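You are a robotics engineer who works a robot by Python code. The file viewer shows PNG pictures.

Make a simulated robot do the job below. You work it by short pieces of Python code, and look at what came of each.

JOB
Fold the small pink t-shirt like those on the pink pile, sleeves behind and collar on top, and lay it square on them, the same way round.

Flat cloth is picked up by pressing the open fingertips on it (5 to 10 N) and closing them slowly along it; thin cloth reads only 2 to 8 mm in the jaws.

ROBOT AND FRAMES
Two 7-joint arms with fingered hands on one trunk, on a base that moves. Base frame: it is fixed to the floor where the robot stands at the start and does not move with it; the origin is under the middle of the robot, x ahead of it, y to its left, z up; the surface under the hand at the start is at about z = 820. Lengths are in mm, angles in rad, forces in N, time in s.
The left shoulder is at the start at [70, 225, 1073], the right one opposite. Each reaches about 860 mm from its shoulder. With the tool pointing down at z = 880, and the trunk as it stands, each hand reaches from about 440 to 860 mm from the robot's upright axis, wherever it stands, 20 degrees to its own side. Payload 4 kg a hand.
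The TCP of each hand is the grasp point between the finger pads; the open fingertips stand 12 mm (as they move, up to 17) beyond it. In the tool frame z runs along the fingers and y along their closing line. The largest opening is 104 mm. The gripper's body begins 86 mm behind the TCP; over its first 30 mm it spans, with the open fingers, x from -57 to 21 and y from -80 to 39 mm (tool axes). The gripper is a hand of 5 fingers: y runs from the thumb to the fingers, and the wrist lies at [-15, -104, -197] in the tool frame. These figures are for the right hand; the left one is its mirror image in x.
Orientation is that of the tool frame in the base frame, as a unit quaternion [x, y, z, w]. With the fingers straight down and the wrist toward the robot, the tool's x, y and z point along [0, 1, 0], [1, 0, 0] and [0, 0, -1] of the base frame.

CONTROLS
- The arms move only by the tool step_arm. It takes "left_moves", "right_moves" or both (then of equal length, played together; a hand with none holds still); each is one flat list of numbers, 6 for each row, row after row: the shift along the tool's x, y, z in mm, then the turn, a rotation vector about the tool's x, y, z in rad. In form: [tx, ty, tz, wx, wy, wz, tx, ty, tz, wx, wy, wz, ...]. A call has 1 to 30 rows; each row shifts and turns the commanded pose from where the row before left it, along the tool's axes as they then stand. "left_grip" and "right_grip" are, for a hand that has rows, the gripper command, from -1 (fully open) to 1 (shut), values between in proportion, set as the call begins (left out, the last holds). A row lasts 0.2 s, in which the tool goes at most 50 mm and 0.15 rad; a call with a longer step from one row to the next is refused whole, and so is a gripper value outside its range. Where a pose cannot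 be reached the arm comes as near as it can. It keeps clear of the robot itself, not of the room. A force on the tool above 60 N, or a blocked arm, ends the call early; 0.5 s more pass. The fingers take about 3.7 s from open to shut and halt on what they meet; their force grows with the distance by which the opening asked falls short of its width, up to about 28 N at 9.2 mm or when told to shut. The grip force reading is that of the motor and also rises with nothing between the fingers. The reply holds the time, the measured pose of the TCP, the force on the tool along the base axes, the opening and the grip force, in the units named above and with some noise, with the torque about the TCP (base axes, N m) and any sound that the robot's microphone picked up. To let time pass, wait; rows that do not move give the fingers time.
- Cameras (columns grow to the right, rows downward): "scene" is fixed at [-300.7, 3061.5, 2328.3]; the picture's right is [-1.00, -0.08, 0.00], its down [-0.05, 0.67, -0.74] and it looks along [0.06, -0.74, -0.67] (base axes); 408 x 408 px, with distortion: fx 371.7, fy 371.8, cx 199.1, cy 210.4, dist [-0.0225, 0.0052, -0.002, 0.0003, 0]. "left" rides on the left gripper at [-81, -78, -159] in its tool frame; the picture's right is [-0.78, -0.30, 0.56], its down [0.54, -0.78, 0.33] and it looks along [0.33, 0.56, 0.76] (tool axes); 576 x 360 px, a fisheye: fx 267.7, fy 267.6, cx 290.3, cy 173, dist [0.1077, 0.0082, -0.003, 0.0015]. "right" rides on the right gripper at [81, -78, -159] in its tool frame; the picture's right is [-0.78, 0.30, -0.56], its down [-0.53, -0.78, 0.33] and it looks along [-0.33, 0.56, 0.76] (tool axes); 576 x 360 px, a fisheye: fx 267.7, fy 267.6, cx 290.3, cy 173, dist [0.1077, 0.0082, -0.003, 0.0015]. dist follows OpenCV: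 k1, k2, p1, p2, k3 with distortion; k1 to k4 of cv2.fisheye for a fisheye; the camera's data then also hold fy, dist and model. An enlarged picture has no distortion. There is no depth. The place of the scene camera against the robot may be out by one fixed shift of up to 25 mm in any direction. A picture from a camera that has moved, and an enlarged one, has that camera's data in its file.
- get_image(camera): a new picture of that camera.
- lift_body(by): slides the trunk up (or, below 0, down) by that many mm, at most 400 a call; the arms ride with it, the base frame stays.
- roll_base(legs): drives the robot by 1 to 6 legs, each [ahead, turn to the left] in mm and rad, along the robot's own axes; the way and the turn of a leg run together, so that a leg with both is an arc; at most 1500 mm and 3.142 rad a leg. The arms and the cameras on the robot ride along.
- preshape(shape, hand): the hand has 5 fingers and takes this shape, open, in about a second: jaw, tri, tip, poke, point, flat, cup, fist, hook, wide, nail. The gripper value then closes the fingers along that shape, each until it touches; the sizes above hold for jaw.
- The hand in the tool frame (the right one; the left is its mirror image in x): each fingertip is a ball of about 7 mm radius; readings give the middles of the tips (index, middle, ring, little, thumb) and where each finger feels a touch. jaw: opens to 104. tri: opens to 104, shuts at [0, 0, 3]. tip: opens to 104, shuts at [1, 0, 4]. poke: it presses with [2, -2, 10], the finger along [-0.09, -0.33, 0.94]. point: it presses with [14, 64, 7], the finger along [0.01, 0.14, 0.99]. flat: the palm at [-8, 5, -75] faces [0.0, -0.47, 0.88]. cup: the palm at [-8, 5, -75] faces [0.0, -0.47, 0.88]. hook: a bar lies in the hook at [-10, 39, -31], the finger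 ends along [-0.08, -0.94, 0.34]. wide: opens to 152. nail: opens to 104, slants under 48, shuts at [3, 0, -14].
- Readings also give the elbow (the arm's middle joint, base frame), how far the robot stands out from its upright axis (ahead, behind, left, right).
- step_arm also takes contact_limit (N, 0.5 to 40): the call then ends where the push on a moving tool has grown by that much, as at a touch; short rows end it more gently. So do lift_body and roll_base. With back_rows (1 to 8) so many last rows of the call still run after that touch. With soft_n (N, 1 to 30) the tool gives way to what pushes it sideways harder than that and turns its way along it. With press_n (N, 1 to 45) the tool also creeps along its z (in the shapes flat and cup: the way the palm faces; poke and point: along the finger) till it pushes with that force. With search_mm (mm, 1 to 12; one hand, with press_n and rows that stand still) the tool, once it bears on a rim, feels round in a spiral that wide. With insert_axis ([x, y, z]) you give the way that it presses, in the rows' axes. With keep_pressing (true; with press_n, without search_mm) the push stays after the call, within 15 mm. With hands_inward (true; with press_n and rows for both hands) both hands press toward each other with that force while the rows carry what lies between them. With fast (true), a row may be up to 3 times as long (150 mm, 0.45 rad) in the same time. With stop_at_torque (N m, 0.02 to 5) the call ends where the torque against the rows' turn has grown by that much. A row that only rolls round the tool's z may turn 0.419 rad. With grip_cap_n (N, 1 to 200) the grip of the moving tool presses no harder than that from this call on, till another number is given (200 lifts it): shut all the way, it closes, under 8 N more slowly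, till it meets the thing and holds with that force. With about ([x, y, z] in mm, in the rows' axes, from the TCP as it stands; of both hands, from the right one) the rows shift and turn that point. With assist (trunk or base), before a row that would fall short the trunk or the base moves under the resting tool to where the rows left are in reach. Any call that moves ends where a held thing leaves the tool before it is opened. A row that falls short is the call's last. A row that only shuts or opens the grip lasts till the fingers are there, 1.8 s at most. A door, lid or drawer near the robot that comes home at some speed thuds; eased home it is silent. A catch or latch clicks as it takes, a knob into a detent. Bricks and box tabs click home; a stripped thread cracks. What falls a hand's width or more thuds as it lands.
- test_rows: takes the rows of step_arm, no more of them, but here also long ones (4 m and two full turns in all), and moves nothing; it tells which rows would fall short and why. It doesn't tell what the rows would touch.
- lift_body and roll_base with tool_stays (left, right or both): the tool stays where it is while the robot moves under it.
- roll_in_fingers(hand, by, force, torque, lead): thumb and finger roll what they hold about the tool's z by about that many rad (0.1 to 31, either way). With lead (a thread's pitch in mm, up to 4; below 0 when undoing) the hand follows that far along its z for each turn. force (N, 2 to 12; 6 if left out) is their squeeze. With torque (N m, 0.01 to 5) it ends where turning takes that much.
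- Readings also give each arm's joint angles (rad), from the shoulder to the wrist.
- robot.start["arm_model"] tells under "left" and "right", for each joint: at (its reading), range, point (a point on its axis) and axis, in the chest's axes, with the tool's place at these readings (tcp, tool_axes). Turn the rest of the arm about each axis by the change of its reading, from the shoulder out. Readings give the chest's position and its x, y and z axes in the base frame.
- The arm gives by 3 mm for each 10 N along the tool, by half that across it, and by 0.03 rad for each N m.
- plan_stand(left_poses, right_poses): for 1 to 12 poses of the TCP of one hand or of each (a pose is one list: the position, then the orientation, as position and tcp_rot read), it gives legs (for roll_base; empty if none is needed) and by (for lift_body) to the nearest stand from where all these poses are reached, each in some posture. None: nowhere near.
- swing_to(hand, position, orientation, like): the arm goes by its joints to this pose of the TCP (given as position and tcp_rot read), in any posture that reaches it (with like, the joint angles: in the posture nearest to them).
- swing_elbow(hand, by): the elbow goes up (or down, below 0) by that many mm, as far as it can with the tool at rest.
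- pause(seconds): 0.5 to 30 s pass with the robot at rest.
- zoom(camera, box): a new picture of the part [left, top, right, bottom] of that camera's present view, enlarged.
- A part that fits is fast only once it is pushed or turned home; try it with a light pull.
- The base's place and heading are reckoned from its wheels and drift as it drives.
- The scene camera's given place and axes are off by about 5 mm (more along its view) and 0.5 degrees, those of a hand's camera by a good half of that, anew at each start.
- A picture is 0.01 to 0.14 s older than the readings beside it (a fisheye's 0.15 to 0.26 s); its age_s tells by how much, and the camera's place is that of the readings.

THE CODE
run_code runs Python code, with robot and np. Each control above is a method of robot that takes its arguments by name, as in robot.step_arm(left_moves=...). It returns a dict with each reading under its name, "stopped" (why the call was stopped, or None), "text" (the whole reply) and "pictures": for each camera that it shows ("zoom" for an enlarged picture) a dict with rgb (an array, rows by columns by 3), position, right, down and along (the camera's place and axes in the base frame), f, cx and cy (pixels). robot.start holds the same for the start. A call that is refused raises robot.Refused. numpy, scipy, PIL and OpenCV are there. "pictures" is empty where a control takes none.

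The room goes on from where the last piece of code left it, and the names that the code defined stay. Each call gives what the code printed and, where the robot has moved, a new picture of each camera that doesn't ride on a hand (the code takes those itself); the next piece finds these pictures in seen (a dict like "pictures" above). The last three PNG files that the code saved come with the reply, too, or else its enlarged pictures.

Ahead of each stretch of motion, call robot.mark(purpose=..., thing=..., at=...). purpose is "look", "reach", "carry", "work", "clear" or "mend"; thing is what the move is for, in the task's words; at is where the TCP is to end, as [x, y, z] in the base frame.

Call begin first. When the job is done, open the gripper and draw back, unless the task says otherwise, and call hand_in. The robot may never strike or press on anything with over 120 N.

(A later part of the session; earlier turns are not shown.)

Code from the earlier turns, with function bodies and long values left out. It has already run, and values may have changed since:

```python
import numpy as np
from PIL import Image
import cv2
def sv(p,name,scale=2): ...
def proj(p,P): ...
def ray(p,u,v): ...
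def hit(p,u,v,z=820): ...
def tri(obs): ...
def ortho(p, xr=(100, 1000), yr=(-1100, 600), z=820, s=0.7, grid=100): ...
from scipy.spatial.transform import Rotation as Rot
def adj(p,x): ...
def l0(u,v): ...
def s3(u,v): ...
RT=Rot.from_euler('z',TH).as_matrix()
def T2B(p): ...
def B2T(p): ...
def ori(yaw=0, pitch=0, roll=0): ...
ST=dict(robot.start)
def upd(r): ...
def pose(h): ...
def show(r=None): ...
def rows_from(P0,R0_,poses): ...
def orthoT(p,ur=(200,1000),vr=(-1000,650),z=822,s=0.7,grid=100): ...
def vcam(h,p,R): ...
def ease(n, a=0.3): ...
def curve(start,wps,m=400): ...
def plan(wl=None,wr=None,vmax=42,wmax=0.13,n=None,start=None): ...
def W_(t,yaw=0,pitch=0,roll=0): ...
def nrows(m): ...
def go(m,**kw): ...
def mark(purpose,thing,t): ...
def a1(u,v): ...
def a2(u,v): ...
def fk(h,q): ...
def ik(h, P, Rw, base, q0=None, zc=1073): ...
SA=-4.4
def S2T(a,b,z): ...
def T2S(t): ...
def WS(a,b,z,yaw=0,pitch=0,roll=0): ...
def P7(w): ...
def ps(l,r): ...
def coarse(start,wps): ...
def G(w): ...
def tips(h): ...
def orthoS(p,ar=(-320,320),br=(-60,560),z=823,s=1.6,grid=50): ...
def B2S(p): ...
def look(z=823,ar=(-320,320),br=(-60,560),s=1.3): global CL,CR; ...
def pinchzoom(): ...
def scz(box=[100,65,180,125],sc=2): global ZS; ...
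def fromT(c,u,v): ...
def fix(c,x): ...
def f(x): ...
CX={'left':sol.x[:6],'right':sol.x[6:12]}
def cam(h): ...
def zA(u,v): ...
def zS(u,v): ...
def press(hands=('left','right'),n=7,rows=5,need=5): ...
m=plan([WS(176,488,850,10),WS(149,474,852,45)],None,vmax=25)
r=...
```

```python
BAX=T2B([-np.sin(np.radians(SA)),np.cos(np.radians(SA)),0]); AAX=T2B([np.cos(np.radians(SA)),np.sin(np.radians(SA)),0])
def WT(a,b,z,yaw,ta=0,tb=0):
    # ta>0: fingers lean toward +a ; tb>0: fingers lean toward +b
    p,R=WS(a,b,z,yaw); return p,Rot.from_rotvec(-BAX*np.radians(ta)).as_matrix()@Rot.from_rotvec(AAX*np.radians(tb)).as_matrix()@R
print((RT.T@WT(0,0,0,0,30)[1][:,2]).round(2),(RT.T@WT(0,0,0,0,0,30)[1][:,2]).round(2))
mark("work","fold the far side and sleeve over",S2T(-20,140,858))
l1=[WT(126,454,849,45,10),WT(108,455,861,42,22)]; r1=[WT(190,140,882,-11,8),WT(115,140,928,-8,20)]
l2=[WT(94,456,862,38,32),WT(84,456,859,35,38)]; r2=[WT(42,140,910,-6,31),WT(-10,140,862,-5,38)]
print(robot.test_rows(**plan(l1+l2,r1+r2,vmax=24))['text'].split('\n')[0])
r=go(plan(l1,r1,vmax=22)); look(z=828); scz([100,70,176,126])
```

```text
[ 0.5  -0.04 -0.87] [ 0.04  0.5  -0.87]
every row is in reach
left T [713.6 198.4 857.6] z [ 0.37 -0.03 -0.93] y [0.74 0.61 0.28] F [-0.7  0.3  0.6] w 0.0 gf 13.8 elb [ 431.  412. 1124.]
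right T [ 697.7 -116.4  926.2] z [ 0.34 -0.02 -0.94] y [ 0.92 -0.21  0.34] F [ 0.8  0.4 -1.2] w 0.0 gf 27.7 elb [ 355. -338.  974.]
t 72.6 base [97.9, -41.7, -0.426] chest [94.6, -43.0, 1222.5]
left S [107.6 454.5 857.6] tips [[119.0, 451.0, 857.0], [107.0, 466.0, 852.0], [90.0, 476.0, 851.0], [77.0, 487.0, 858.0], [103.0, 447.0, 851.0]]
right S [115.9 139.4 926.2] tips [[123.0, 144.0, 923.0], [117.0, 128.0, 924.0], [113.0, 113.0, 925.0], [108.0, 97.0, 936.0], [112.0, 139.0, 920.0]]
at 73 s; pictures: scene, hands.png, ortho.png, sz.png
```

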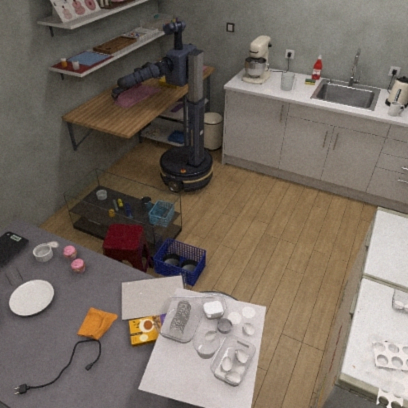

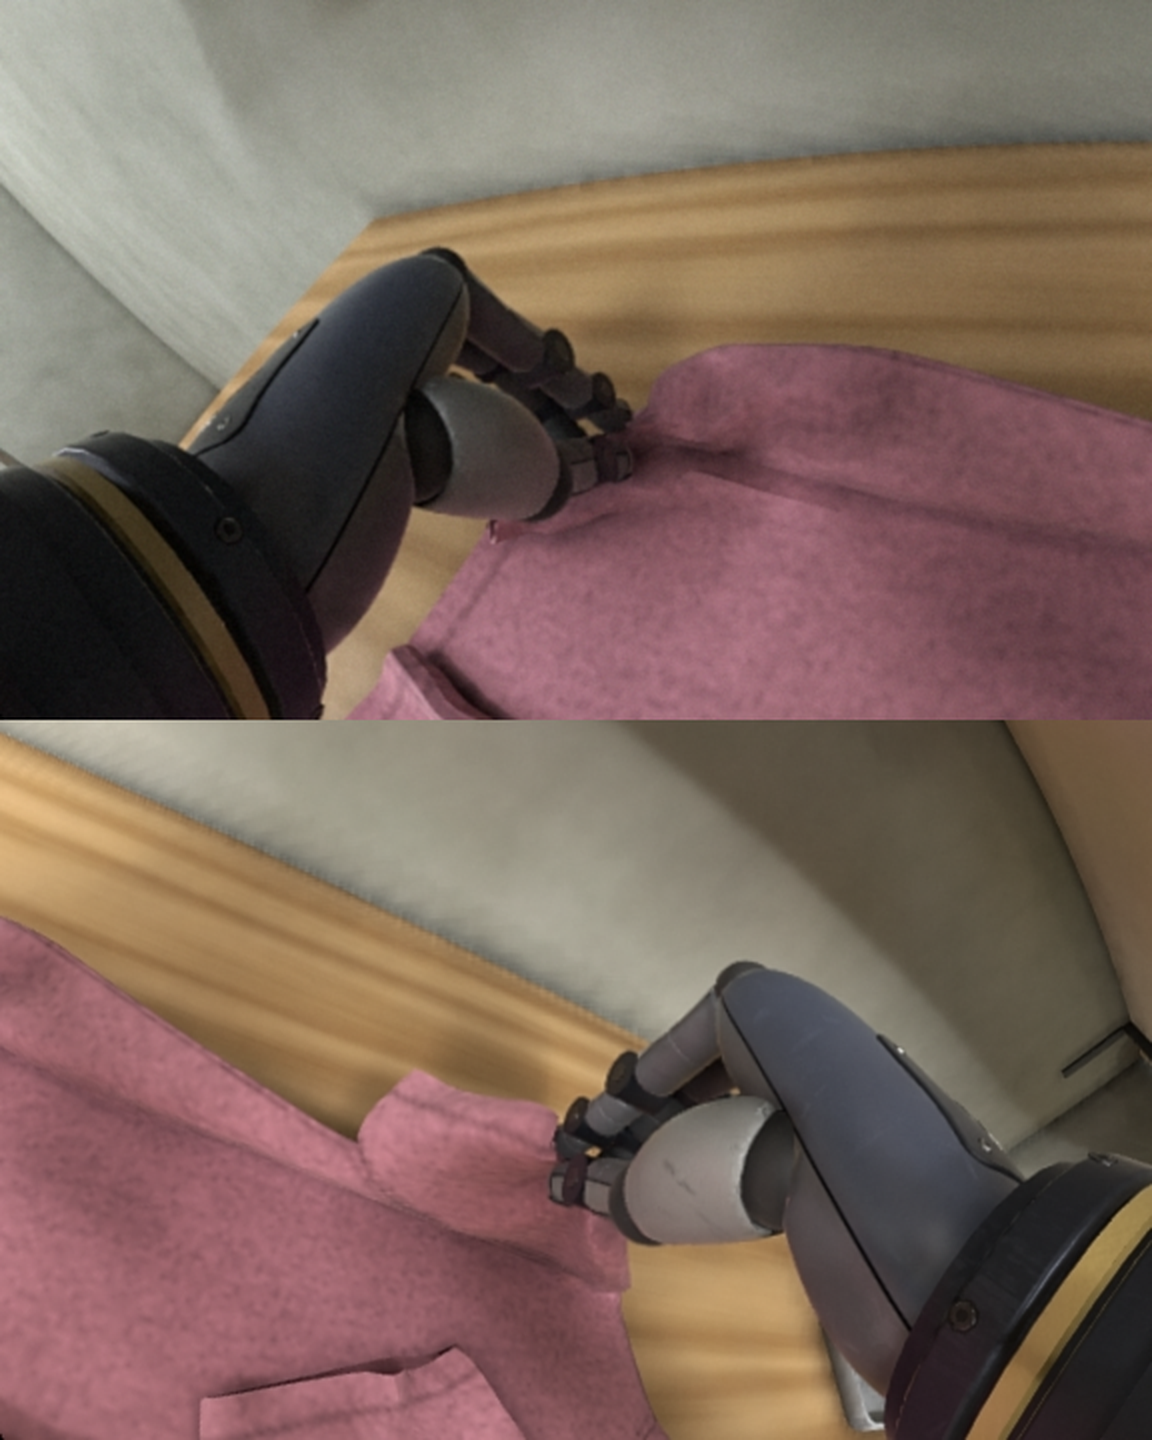

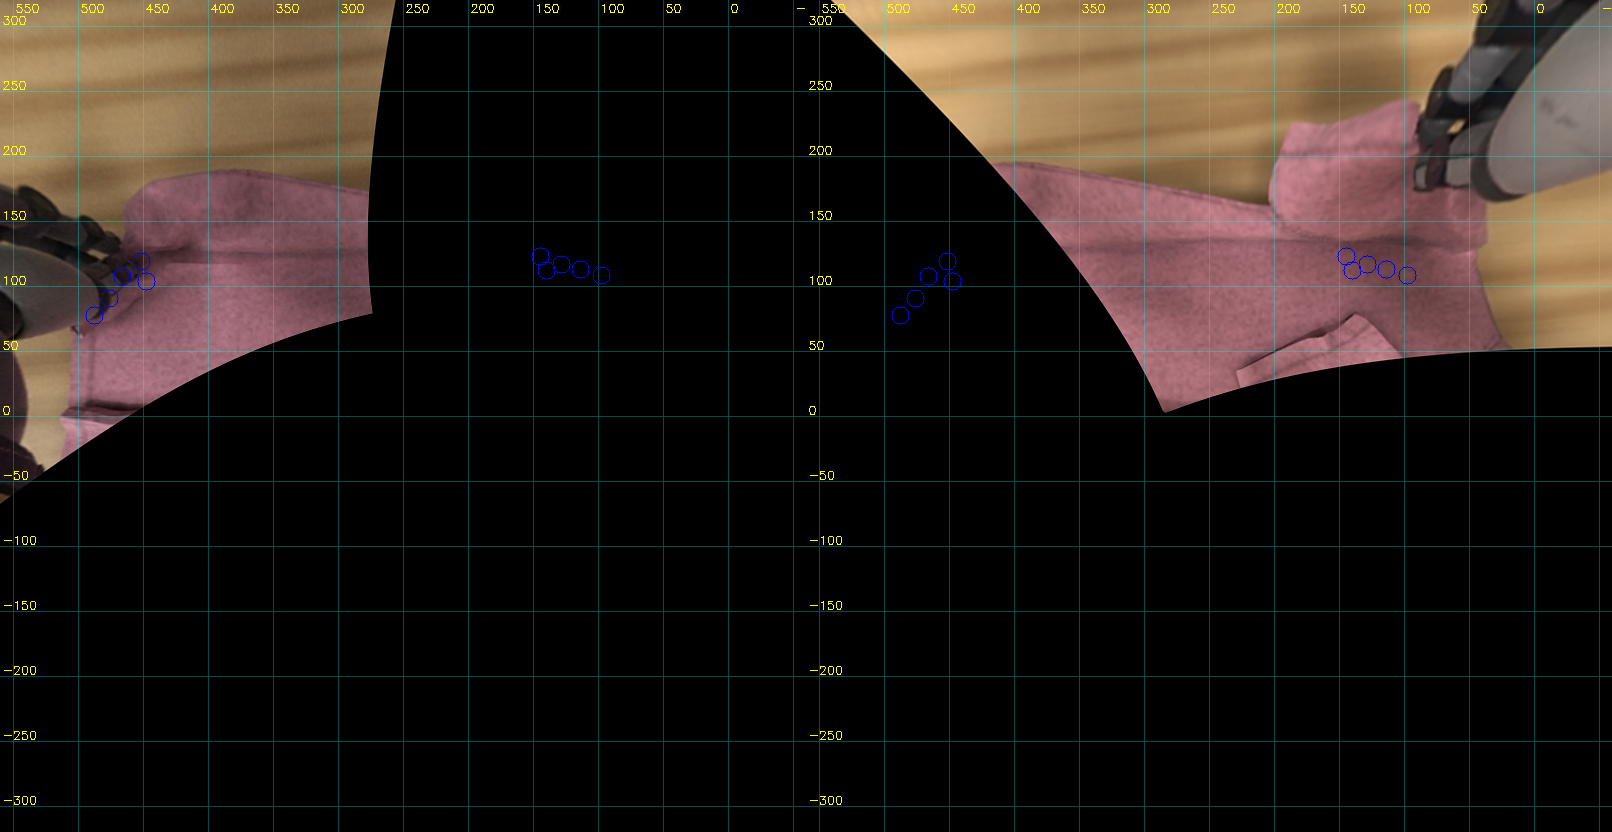

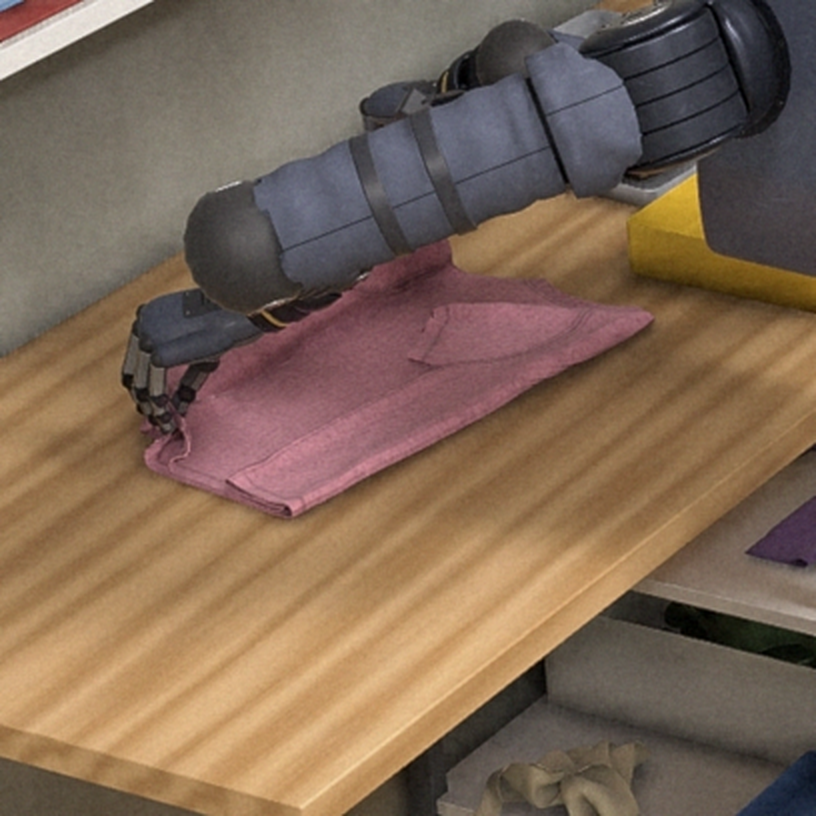

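```python
l2=[WT(100,456,861,39,31),WT(92,456,860,36,38)]
r=go(plan(l2,r2,vmax=22)); look(z=828); scz([100,70,176,126])
```

```text
left T [698.  200.6 859.8] z [ 0.61 -0.05 -0.79] y [0.68 0.54 0.49] F [0.  0.  0.7] w 0.0 gf 13.8 elb [ 411.  426. 1103.]
right T [ 572.2 -105.4  861.6] z [ 0.62 -0.05 -0.78] y [ 0.77 -0.14  0.62] F [-0.2  1.5 -1.5] w 0.0 gf 28.0 elb [ 240. -378.  936.]
t 74.9 base [97.9, -41.7, -0.426] chest [94.5, -43.0, 1222.2]
left S [ 91.8 455.5 859.8] tips [[102.0, 451.0, 862.0], [94.0, 468.0, 855.0], [78.0, 479.0, 850.0], [65.0, 491.0, 854.0], [90.0, 450.0, 854.0]]
right S [-10.1 140.7 861.6] tips [[-3.0, 146.0, 861.0], [-8.0, 130.0, 860.0], [-11.0, 114.0, 860.0], [-19.0, 98.0, 870.0], [-12.0, 140.0, 855.0]]
at 75 s; pictures: scene, hands.png, ortho.png, sz.png
```

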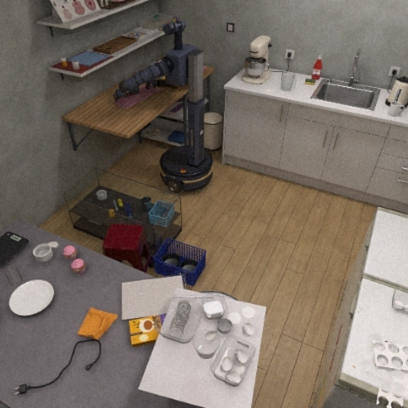

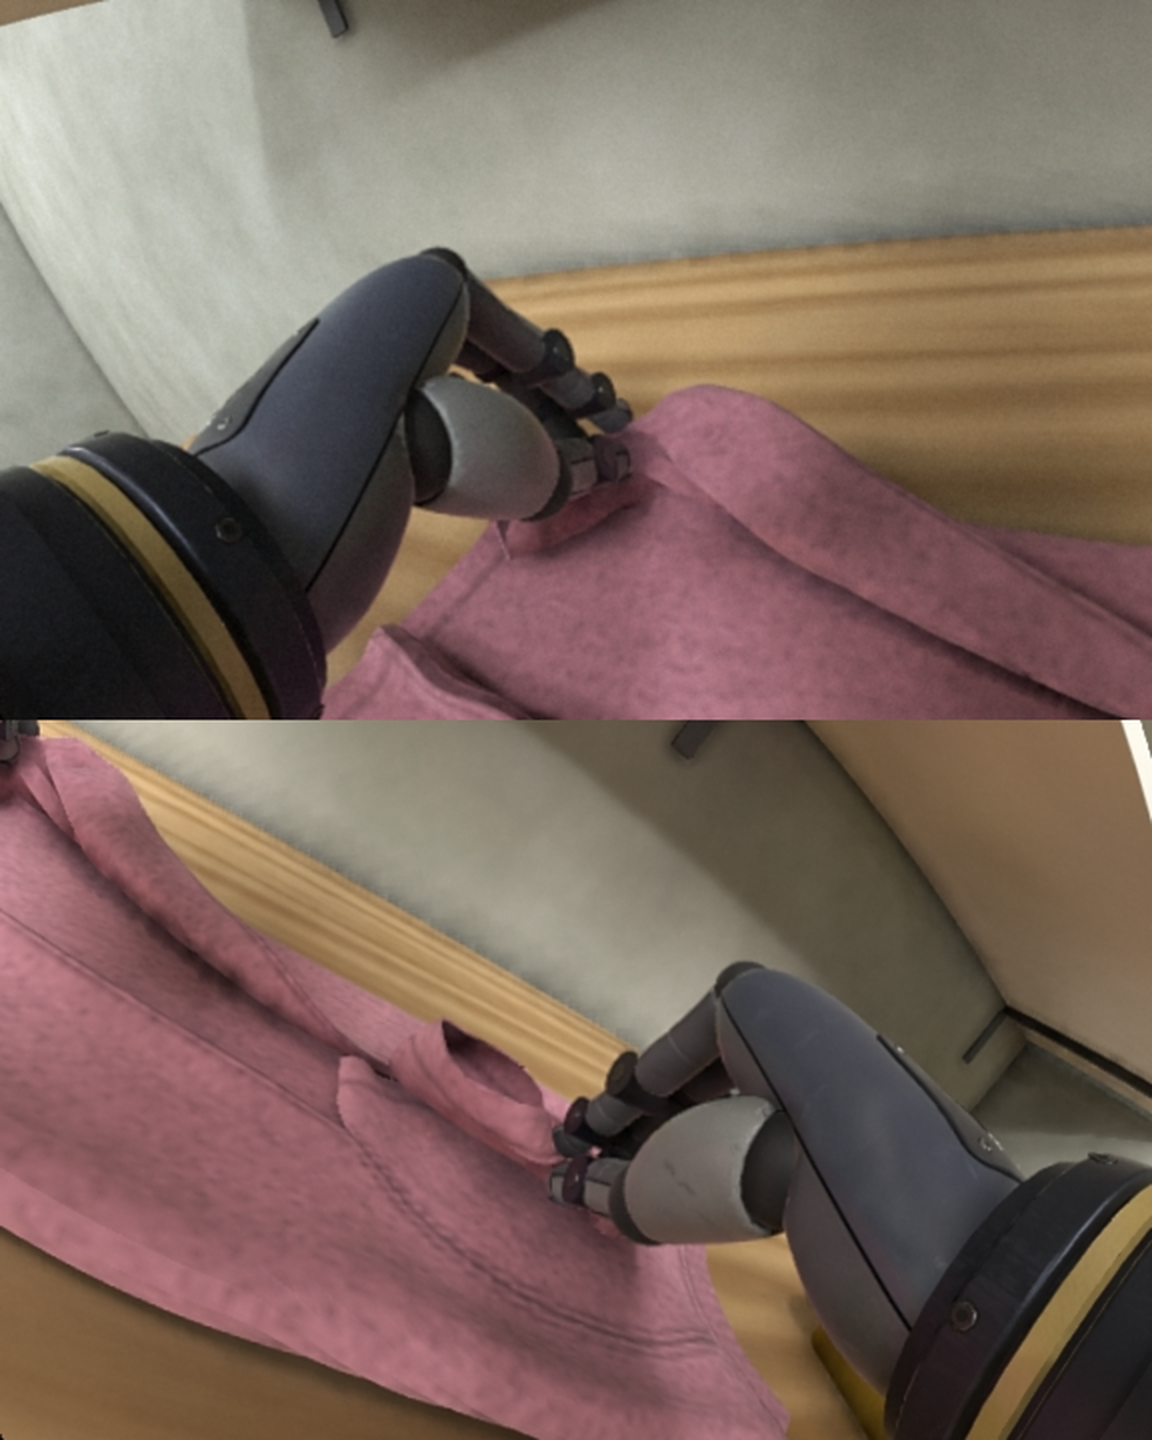

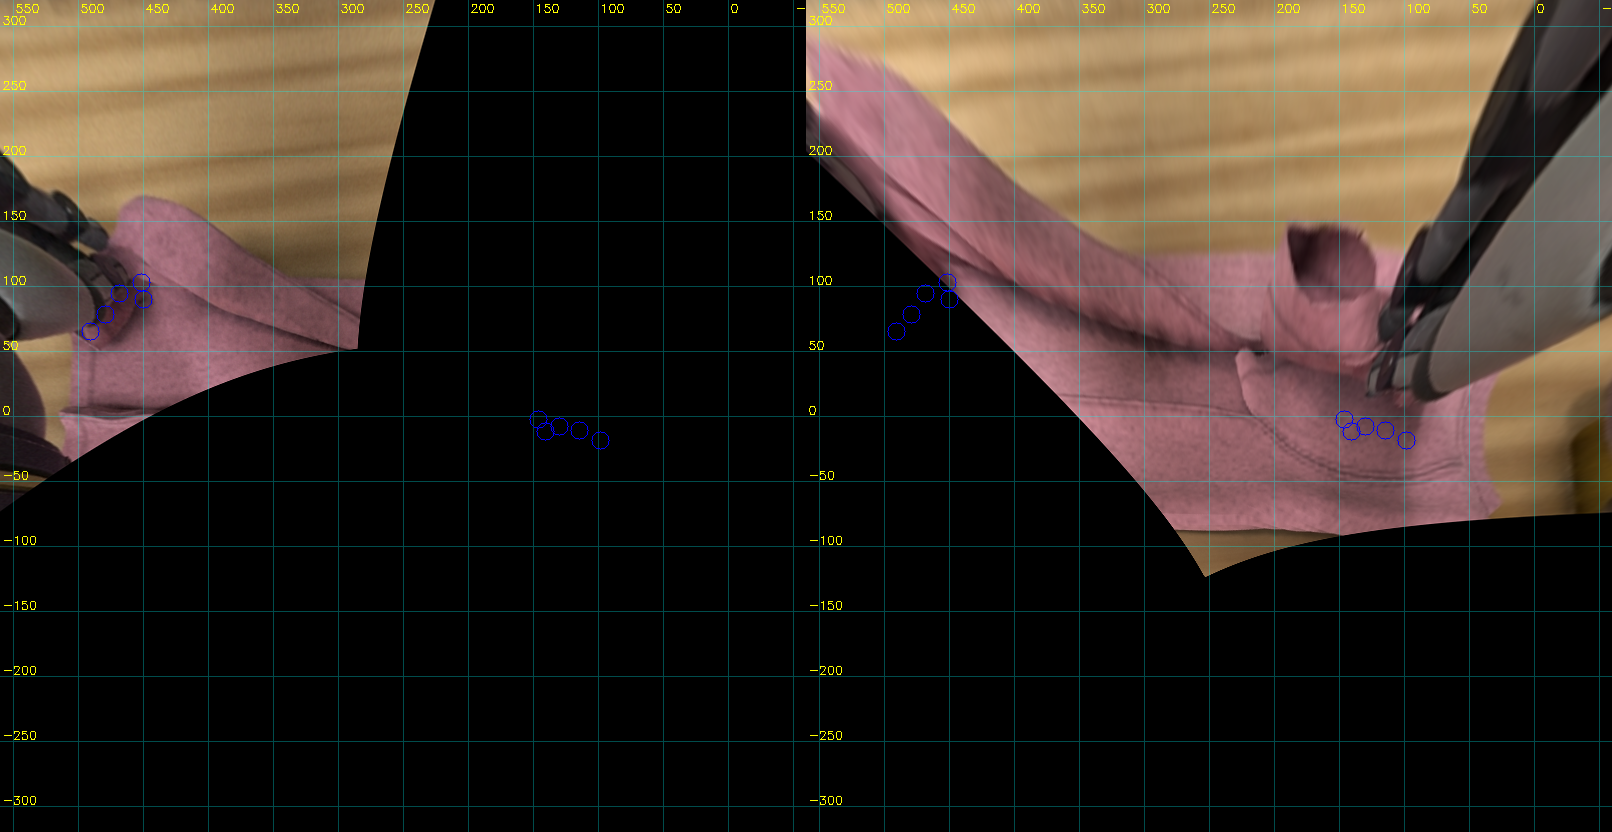

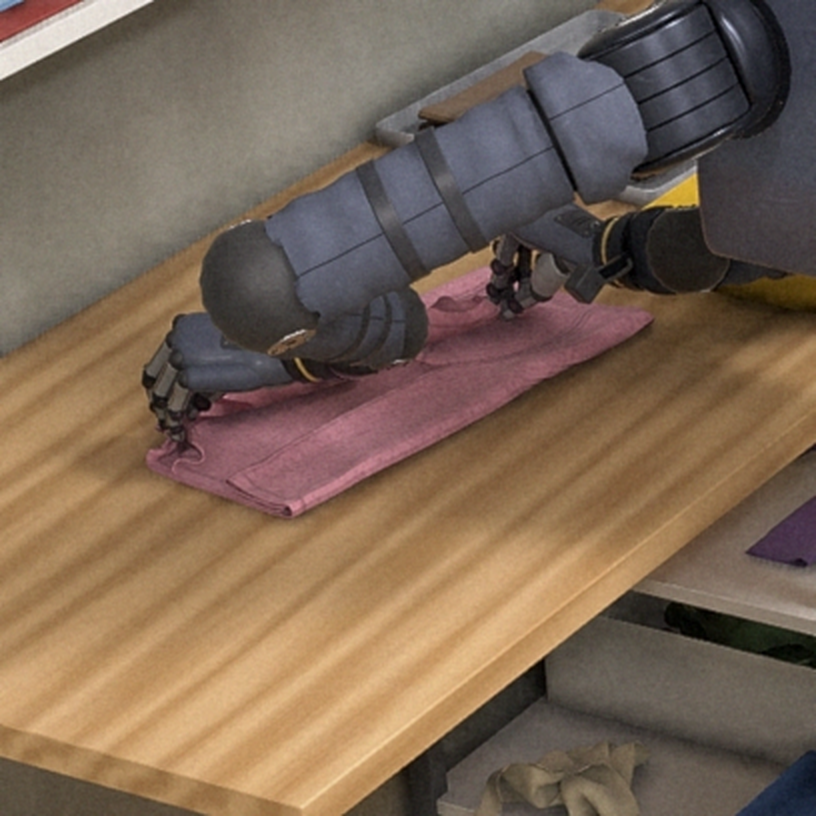

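```python
r=go(plan(None,[WT(-25,140,860,-5,38)],vmax=8)); look(z=833); scz([108,92,134,118])
```

```text
left T [698.1 200.7 860. ] z [ 0.61 -0.05 -0.79] y [0.68 0.54 0.49] F [-0.1 -0.1  0.5] w 0.0 gf 13.9 elb [ 411.  426. 1103.]
right T [ 557.6 -105.2  860.1] z [ 0.61 -0.04 -0.79] y [ 0.78 -0.15  0.61] F [ 0.5  1.3 -2.2] w 0.0 gf 27.9 elb [ 230. -380.  934.]
t 76.0 base [97.9, -41.7, -0.426] chest [94.5, -43.0, 1222.2]
left S [ 92.  455.6 860. ] tips [[103.0, 451.0, 862.0], [94.0, 468.0, 855.0], [79.0, 479.0, 850.0], [65.0, 491.0, 854.0], [90.0, 450.0, 854.0]]
right S [-24.7 139.8 860.1] tips [[-17.0, 145.0, 859.0], [-23.0, 129.0, 858.0], [-26.0, 113.0, 858.0], [-33.0, 97.0, 868.0], [-27.0, 140.0, 853.0]]
at 76 s; pictures: scene, hands.png, ortho.png, sz.png
```

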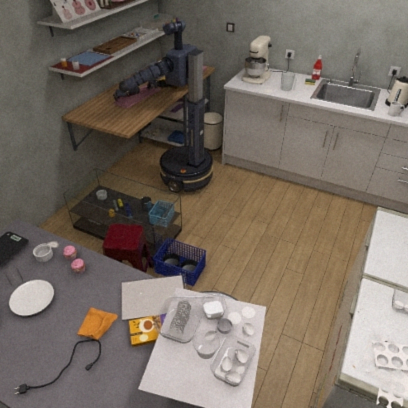

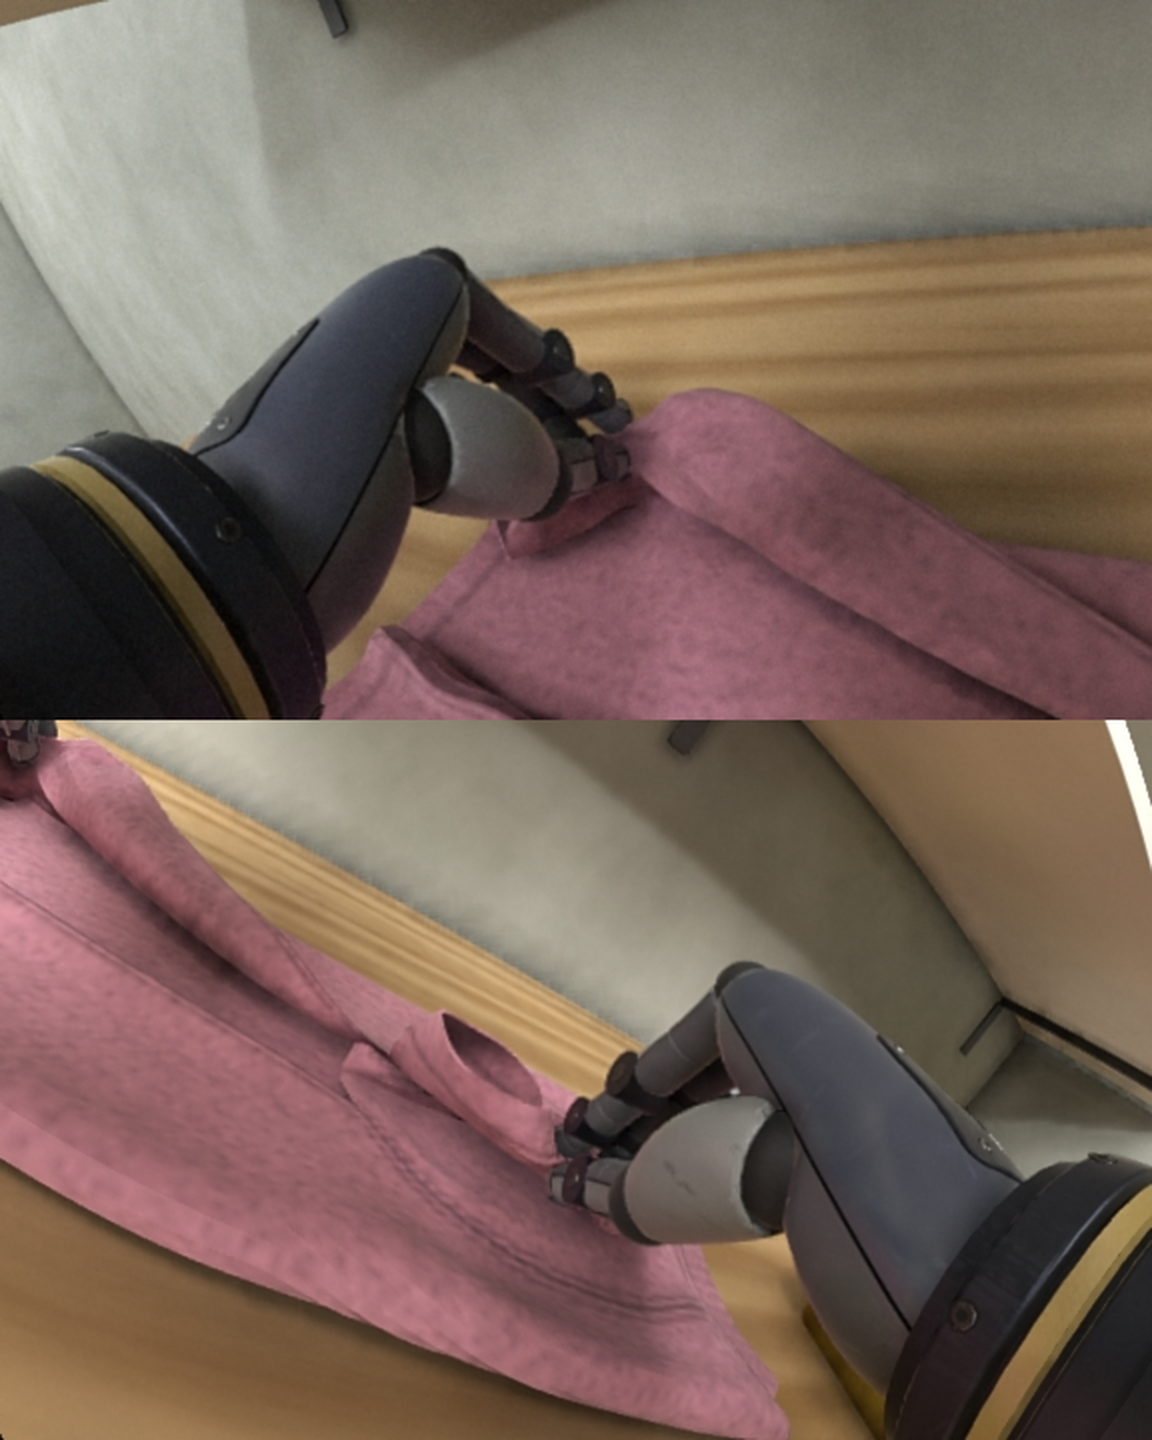

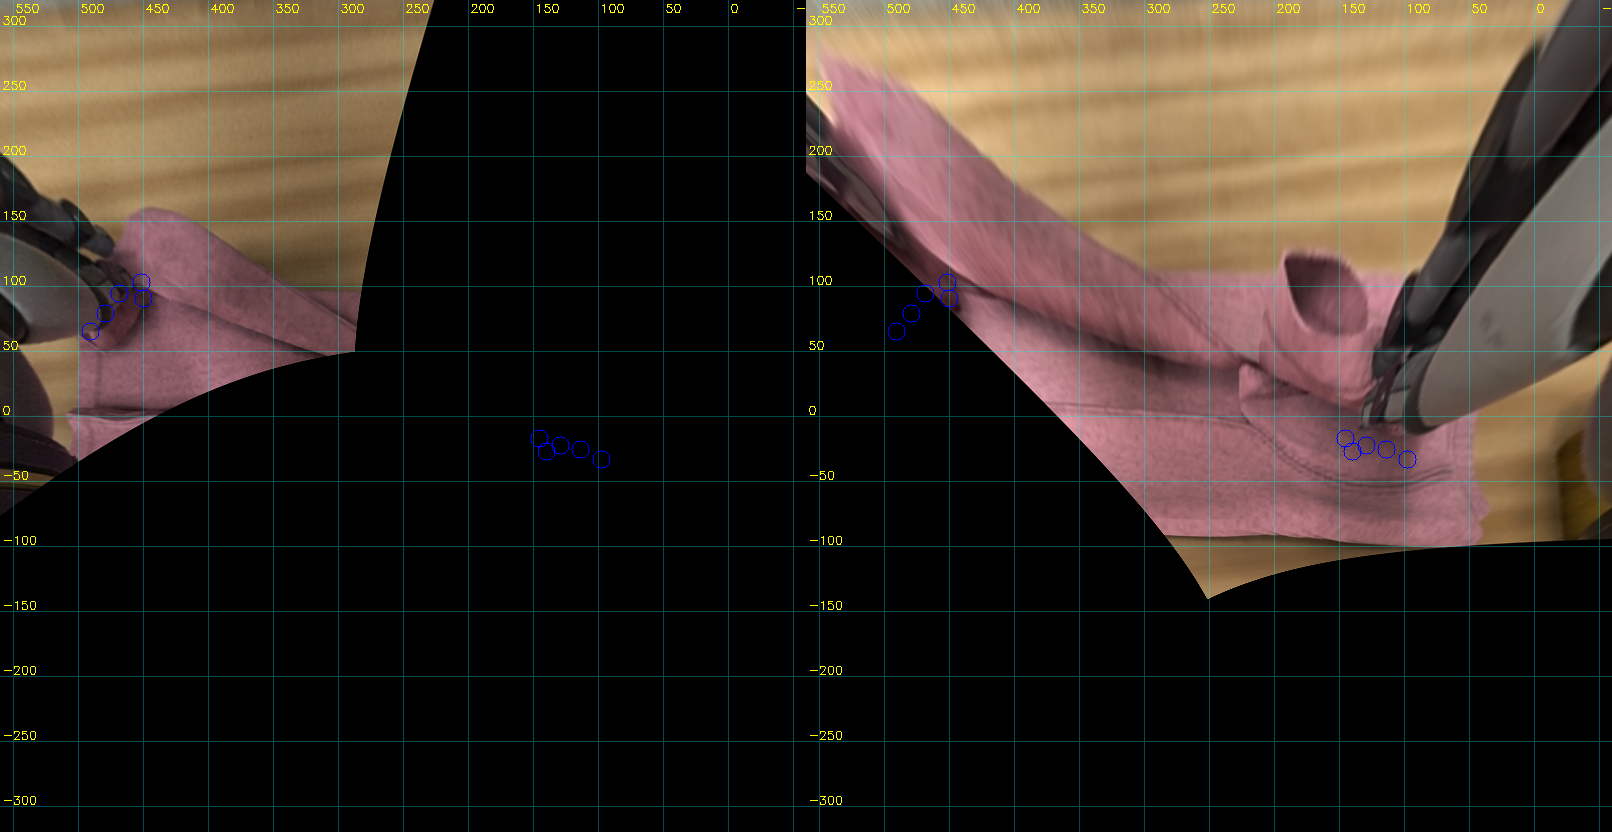

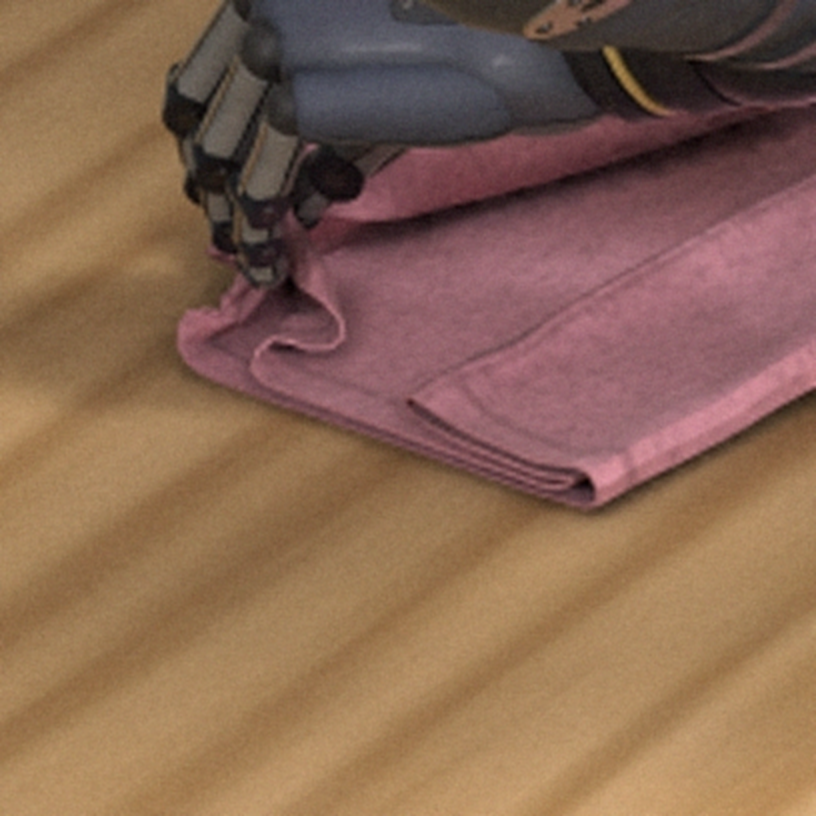

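```python
mark("clear","far hem corner",S2T(120,475,905))
r=go(plan([WT(86,460,866,34,33)],None,n=5),left_grip=G(36))
r=go(plan([WT(82,472,890,26,20),WT(120,475,905,12,0)],None,vmax=25)); look(z=830,ar=(-150,250)); scz([108,85,146,123])
```

```text
left T [691.7 205.4 866.5] z [ 0.54 -0.04 -0.84] y [0.74 0.5  0.46] F [-0.2  0.1 -1.6] w 36.4 gf 0.0 elb [ 409.  435. 1120.]
right T [ 557.8 -105.5  860.3] z [ 0.62 -0.04 -0.79] y [ 0.77 -0.15  0.61] F [ 0.4  1.5 -1.8] w 0.0 gf 27.9 elb [ 230. -380.  935.]
t 77.5 base [97.9, -41.7, -0.426] chest [94.6, -43.1, 1222.8]
left T [727.8 218.5 904.7] z [-0. -0. -1.] y [ 0.99  0.13 -0.  ] F [-2.5 -0.3  1. ] w 36.4 gf 0.0 elb [ 428.  439. 1206.]
right T [ 557.6 -105.3  860. ] z [ 0.61 -0.05 -0.79] y [ 0.78 -0.15  0.61] F [-0.2  1.6 -1.8] w 0.0 gf 28.0 elb [ 230. -380.  935.]
t 79.6 base [97.9, -41.7, -0.426] chest [94.5, -42.9, 1222.5]
left S [120.2 475.6 904.7] tips [[146.0, 475.0, 901.0], [142.0, 492.0, 901.0], [139.0, 508.0, 905.0], [138.0, 523.0, 916.0], [95.0, 470.0, 902.0]]
right S [-24.7 139.7 860. ] tips [[-17.0, 145.0, 859.0], [-23.0, 129.0, 858.0], [-26.0, 113.0, 858.0], [-33.0, 97.0, 868.0], [-27.0, 139.0, 853.0]]
at 80 s; pictures: scene, hands.png, ortho.png, sz.png
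```

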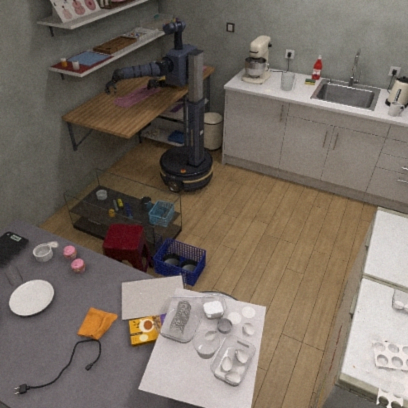

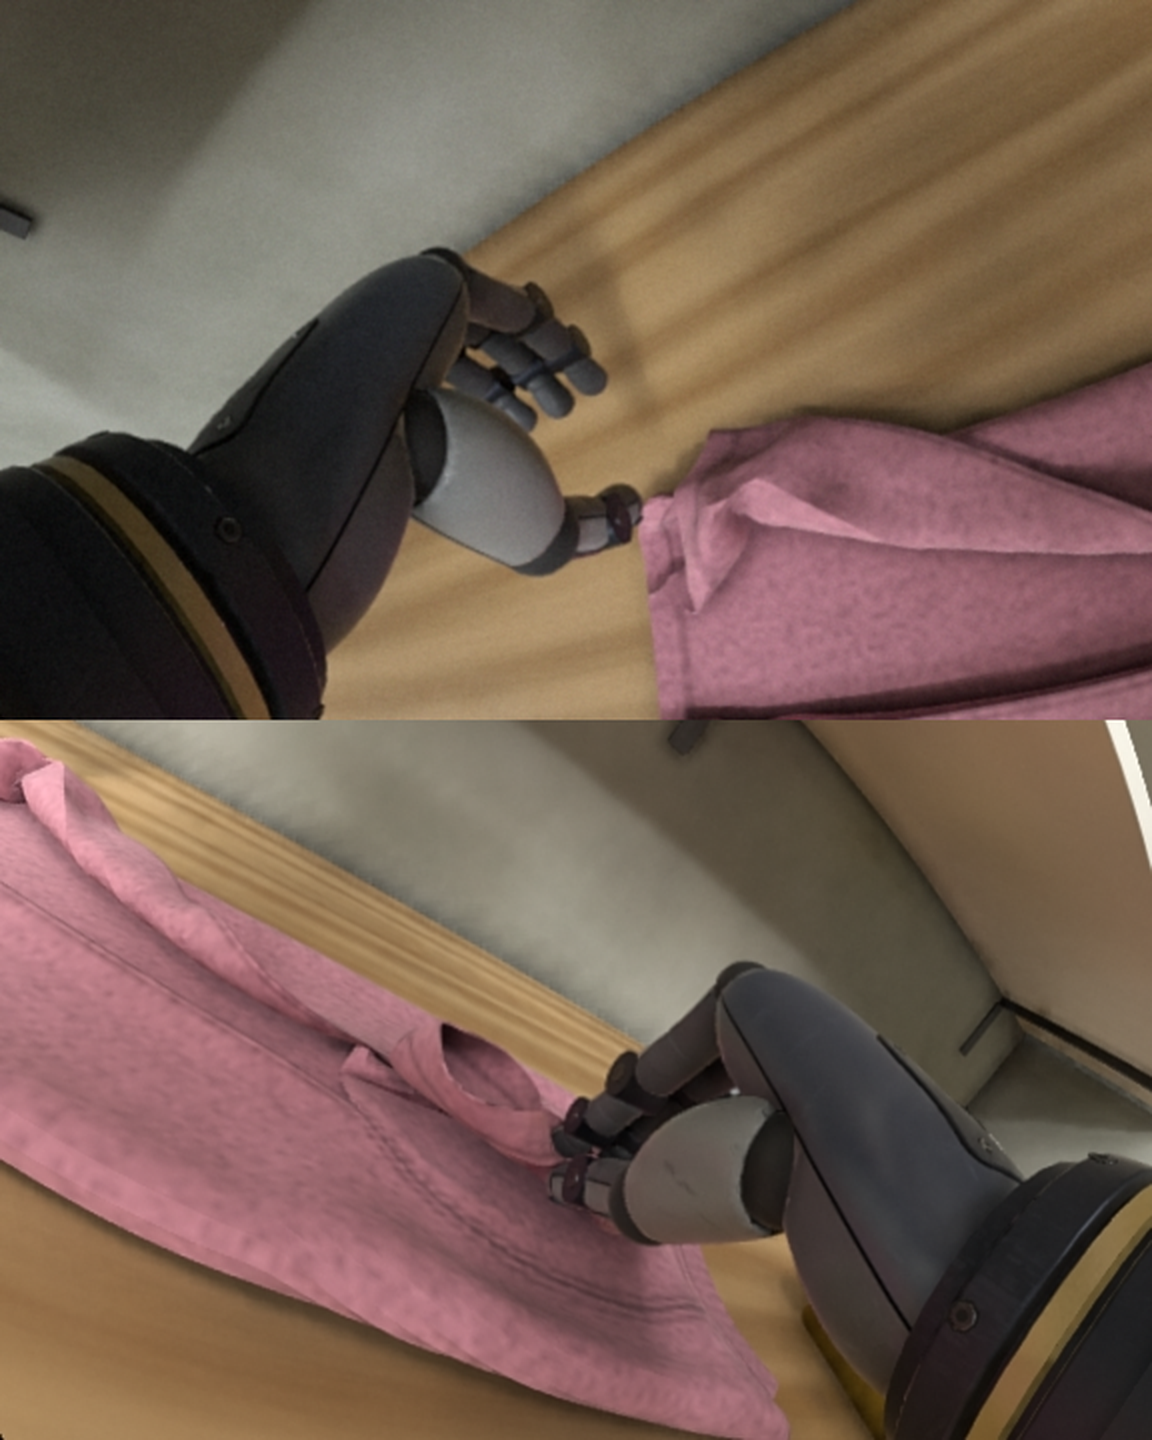

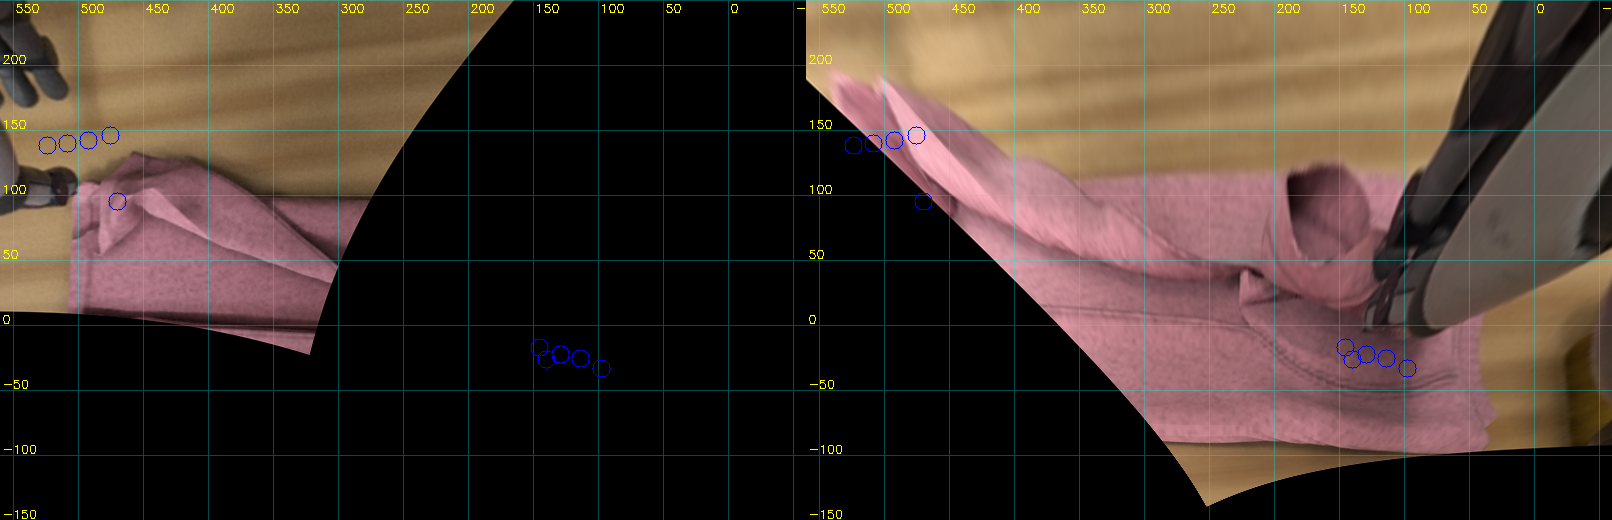

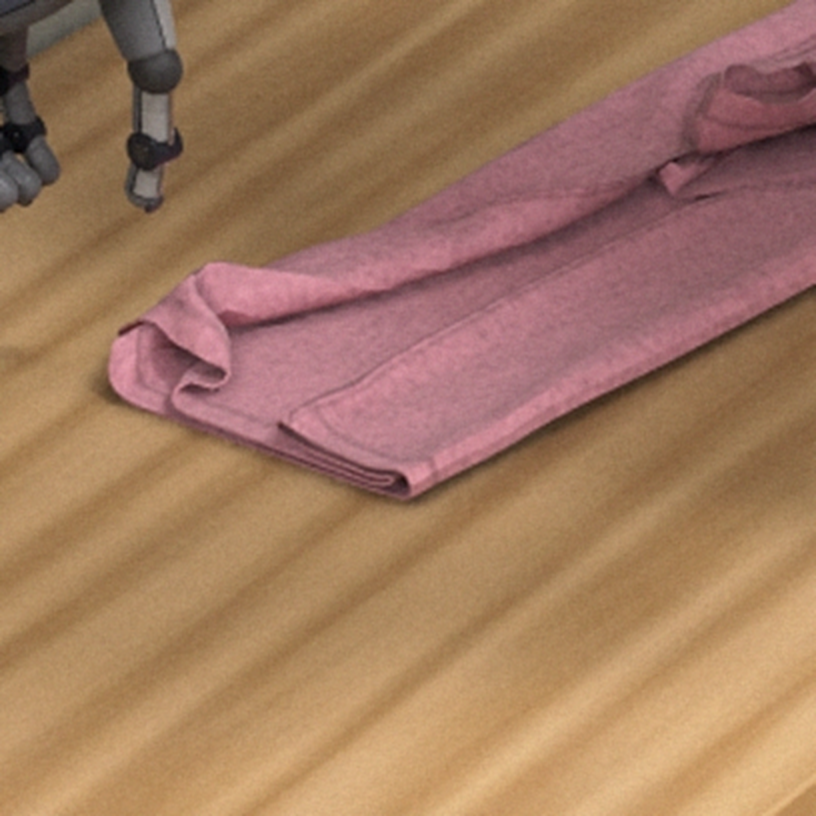

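```python
ZA=fix(robot.zoom(camera="left", box=[305,170,495,360])['pictures']['zoom'],CX['left']); sv(ZA,'za.png',2)
scz([110,92,132,114])
```

```text
at 80 s; pictures: za.png, sz.png
```

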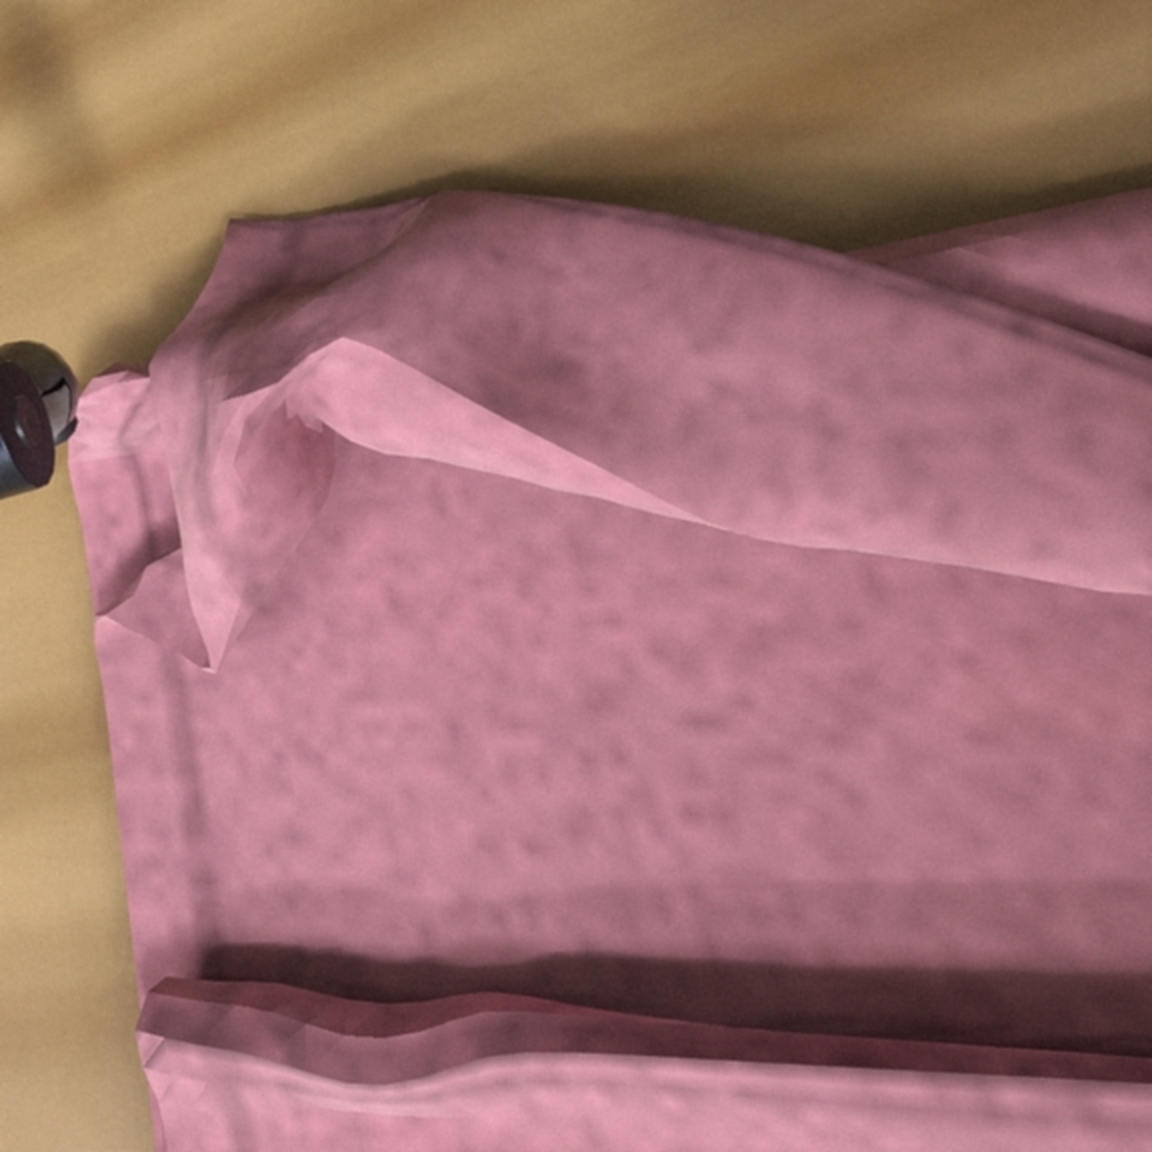

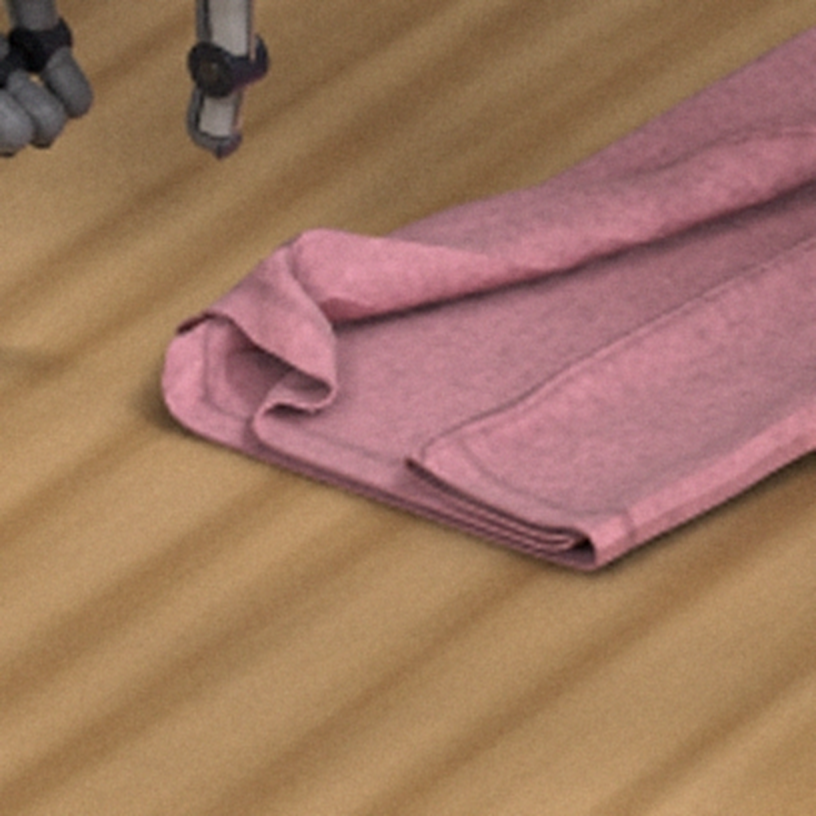

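```python
ref=hit(*zA(140,1030),832); print('near flap corner',B2S(ref).round(1)); off=proj(ZS,ref)*2+.5-np.array([408,462]); print(off)
for k,(a,b) in {'corner':((230,220),(176,335)),'top':((343,339),(312,231)),'inner loop':((213,671),(333,395)),'inner base':((98,617),(256,425)),'hem top':((150,368),(208,315)),'fold':((82,392),(165,370))}.items():
    X,e=tri([zA(*a),zS(*(np.array(b)+off))]); print(k,B2S(X).round(1),np.round(e,1))
print('near fold corner',B2S(hit(*zS(*(np.array((597,566))+off)),823)).round(1))
```

```text
near flap corner [  2.  508.5 832. ]
[-7.50261845 19.83458865]
corner [135.9 461.1 819.5] [0.8 0.8]
top [ 99.1 436.7 851.2] [1.5 1.5]
inner loop [ 53.2 482.9 829.5] [0.4 0.1]
inner base [ 64.6 505.2 826.7] [0.9 0.8]
hem top [105.3 477.5 839.9] [1.3 1.3]
fold [106.2 497.4 830.7] [1.3 1.3]
near fold corner [-74.5 517.4 823. ]
at 80 s; pictures: none, as the robot has not moved
```

```python
ZB=fix(robot.zoom(camera="right", box=[0,0,150,150])['pictures']['zoom'],CX['right'])
im=np.array(Image.fromarray(ZB['rgb']).resize((1152,1152),Image.LANCZOS))
for (u,v) in[(440,193),(600,203),(750,232),(850,255),(1000,312),(1140,372),(343,339)]:
    for zz_ in(822,830,840,850,860):
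        P=hit(*zA(u,v),zz_); q=proj(ZB,P)*2+.5
        cv2.circle(im,(int(q[0]),int(q[1])),3,{822:(0,0,0),830:(0,0,255),840:(0,255,0),850:(255,255,0),860:(255,255,255)}[zz_],-1)
    print((u,v),B2S(hit(*zA(u,v),835)).round())
sv(im,'zb.png',1)
```

```text
(440, 193) [125. 417. 835.]
(600, 203) [115. 393. 835.]
(750, 232) [104. 374. 835.]
(850, 255) [ 97. 363. 835.]
(1000, 312) [ 85. 350. 835.]
(1140, 372) [ 74. 339. 835.]
(343, 339) [104. 441. 835.]
at 80 s; pictures: zb.png
```

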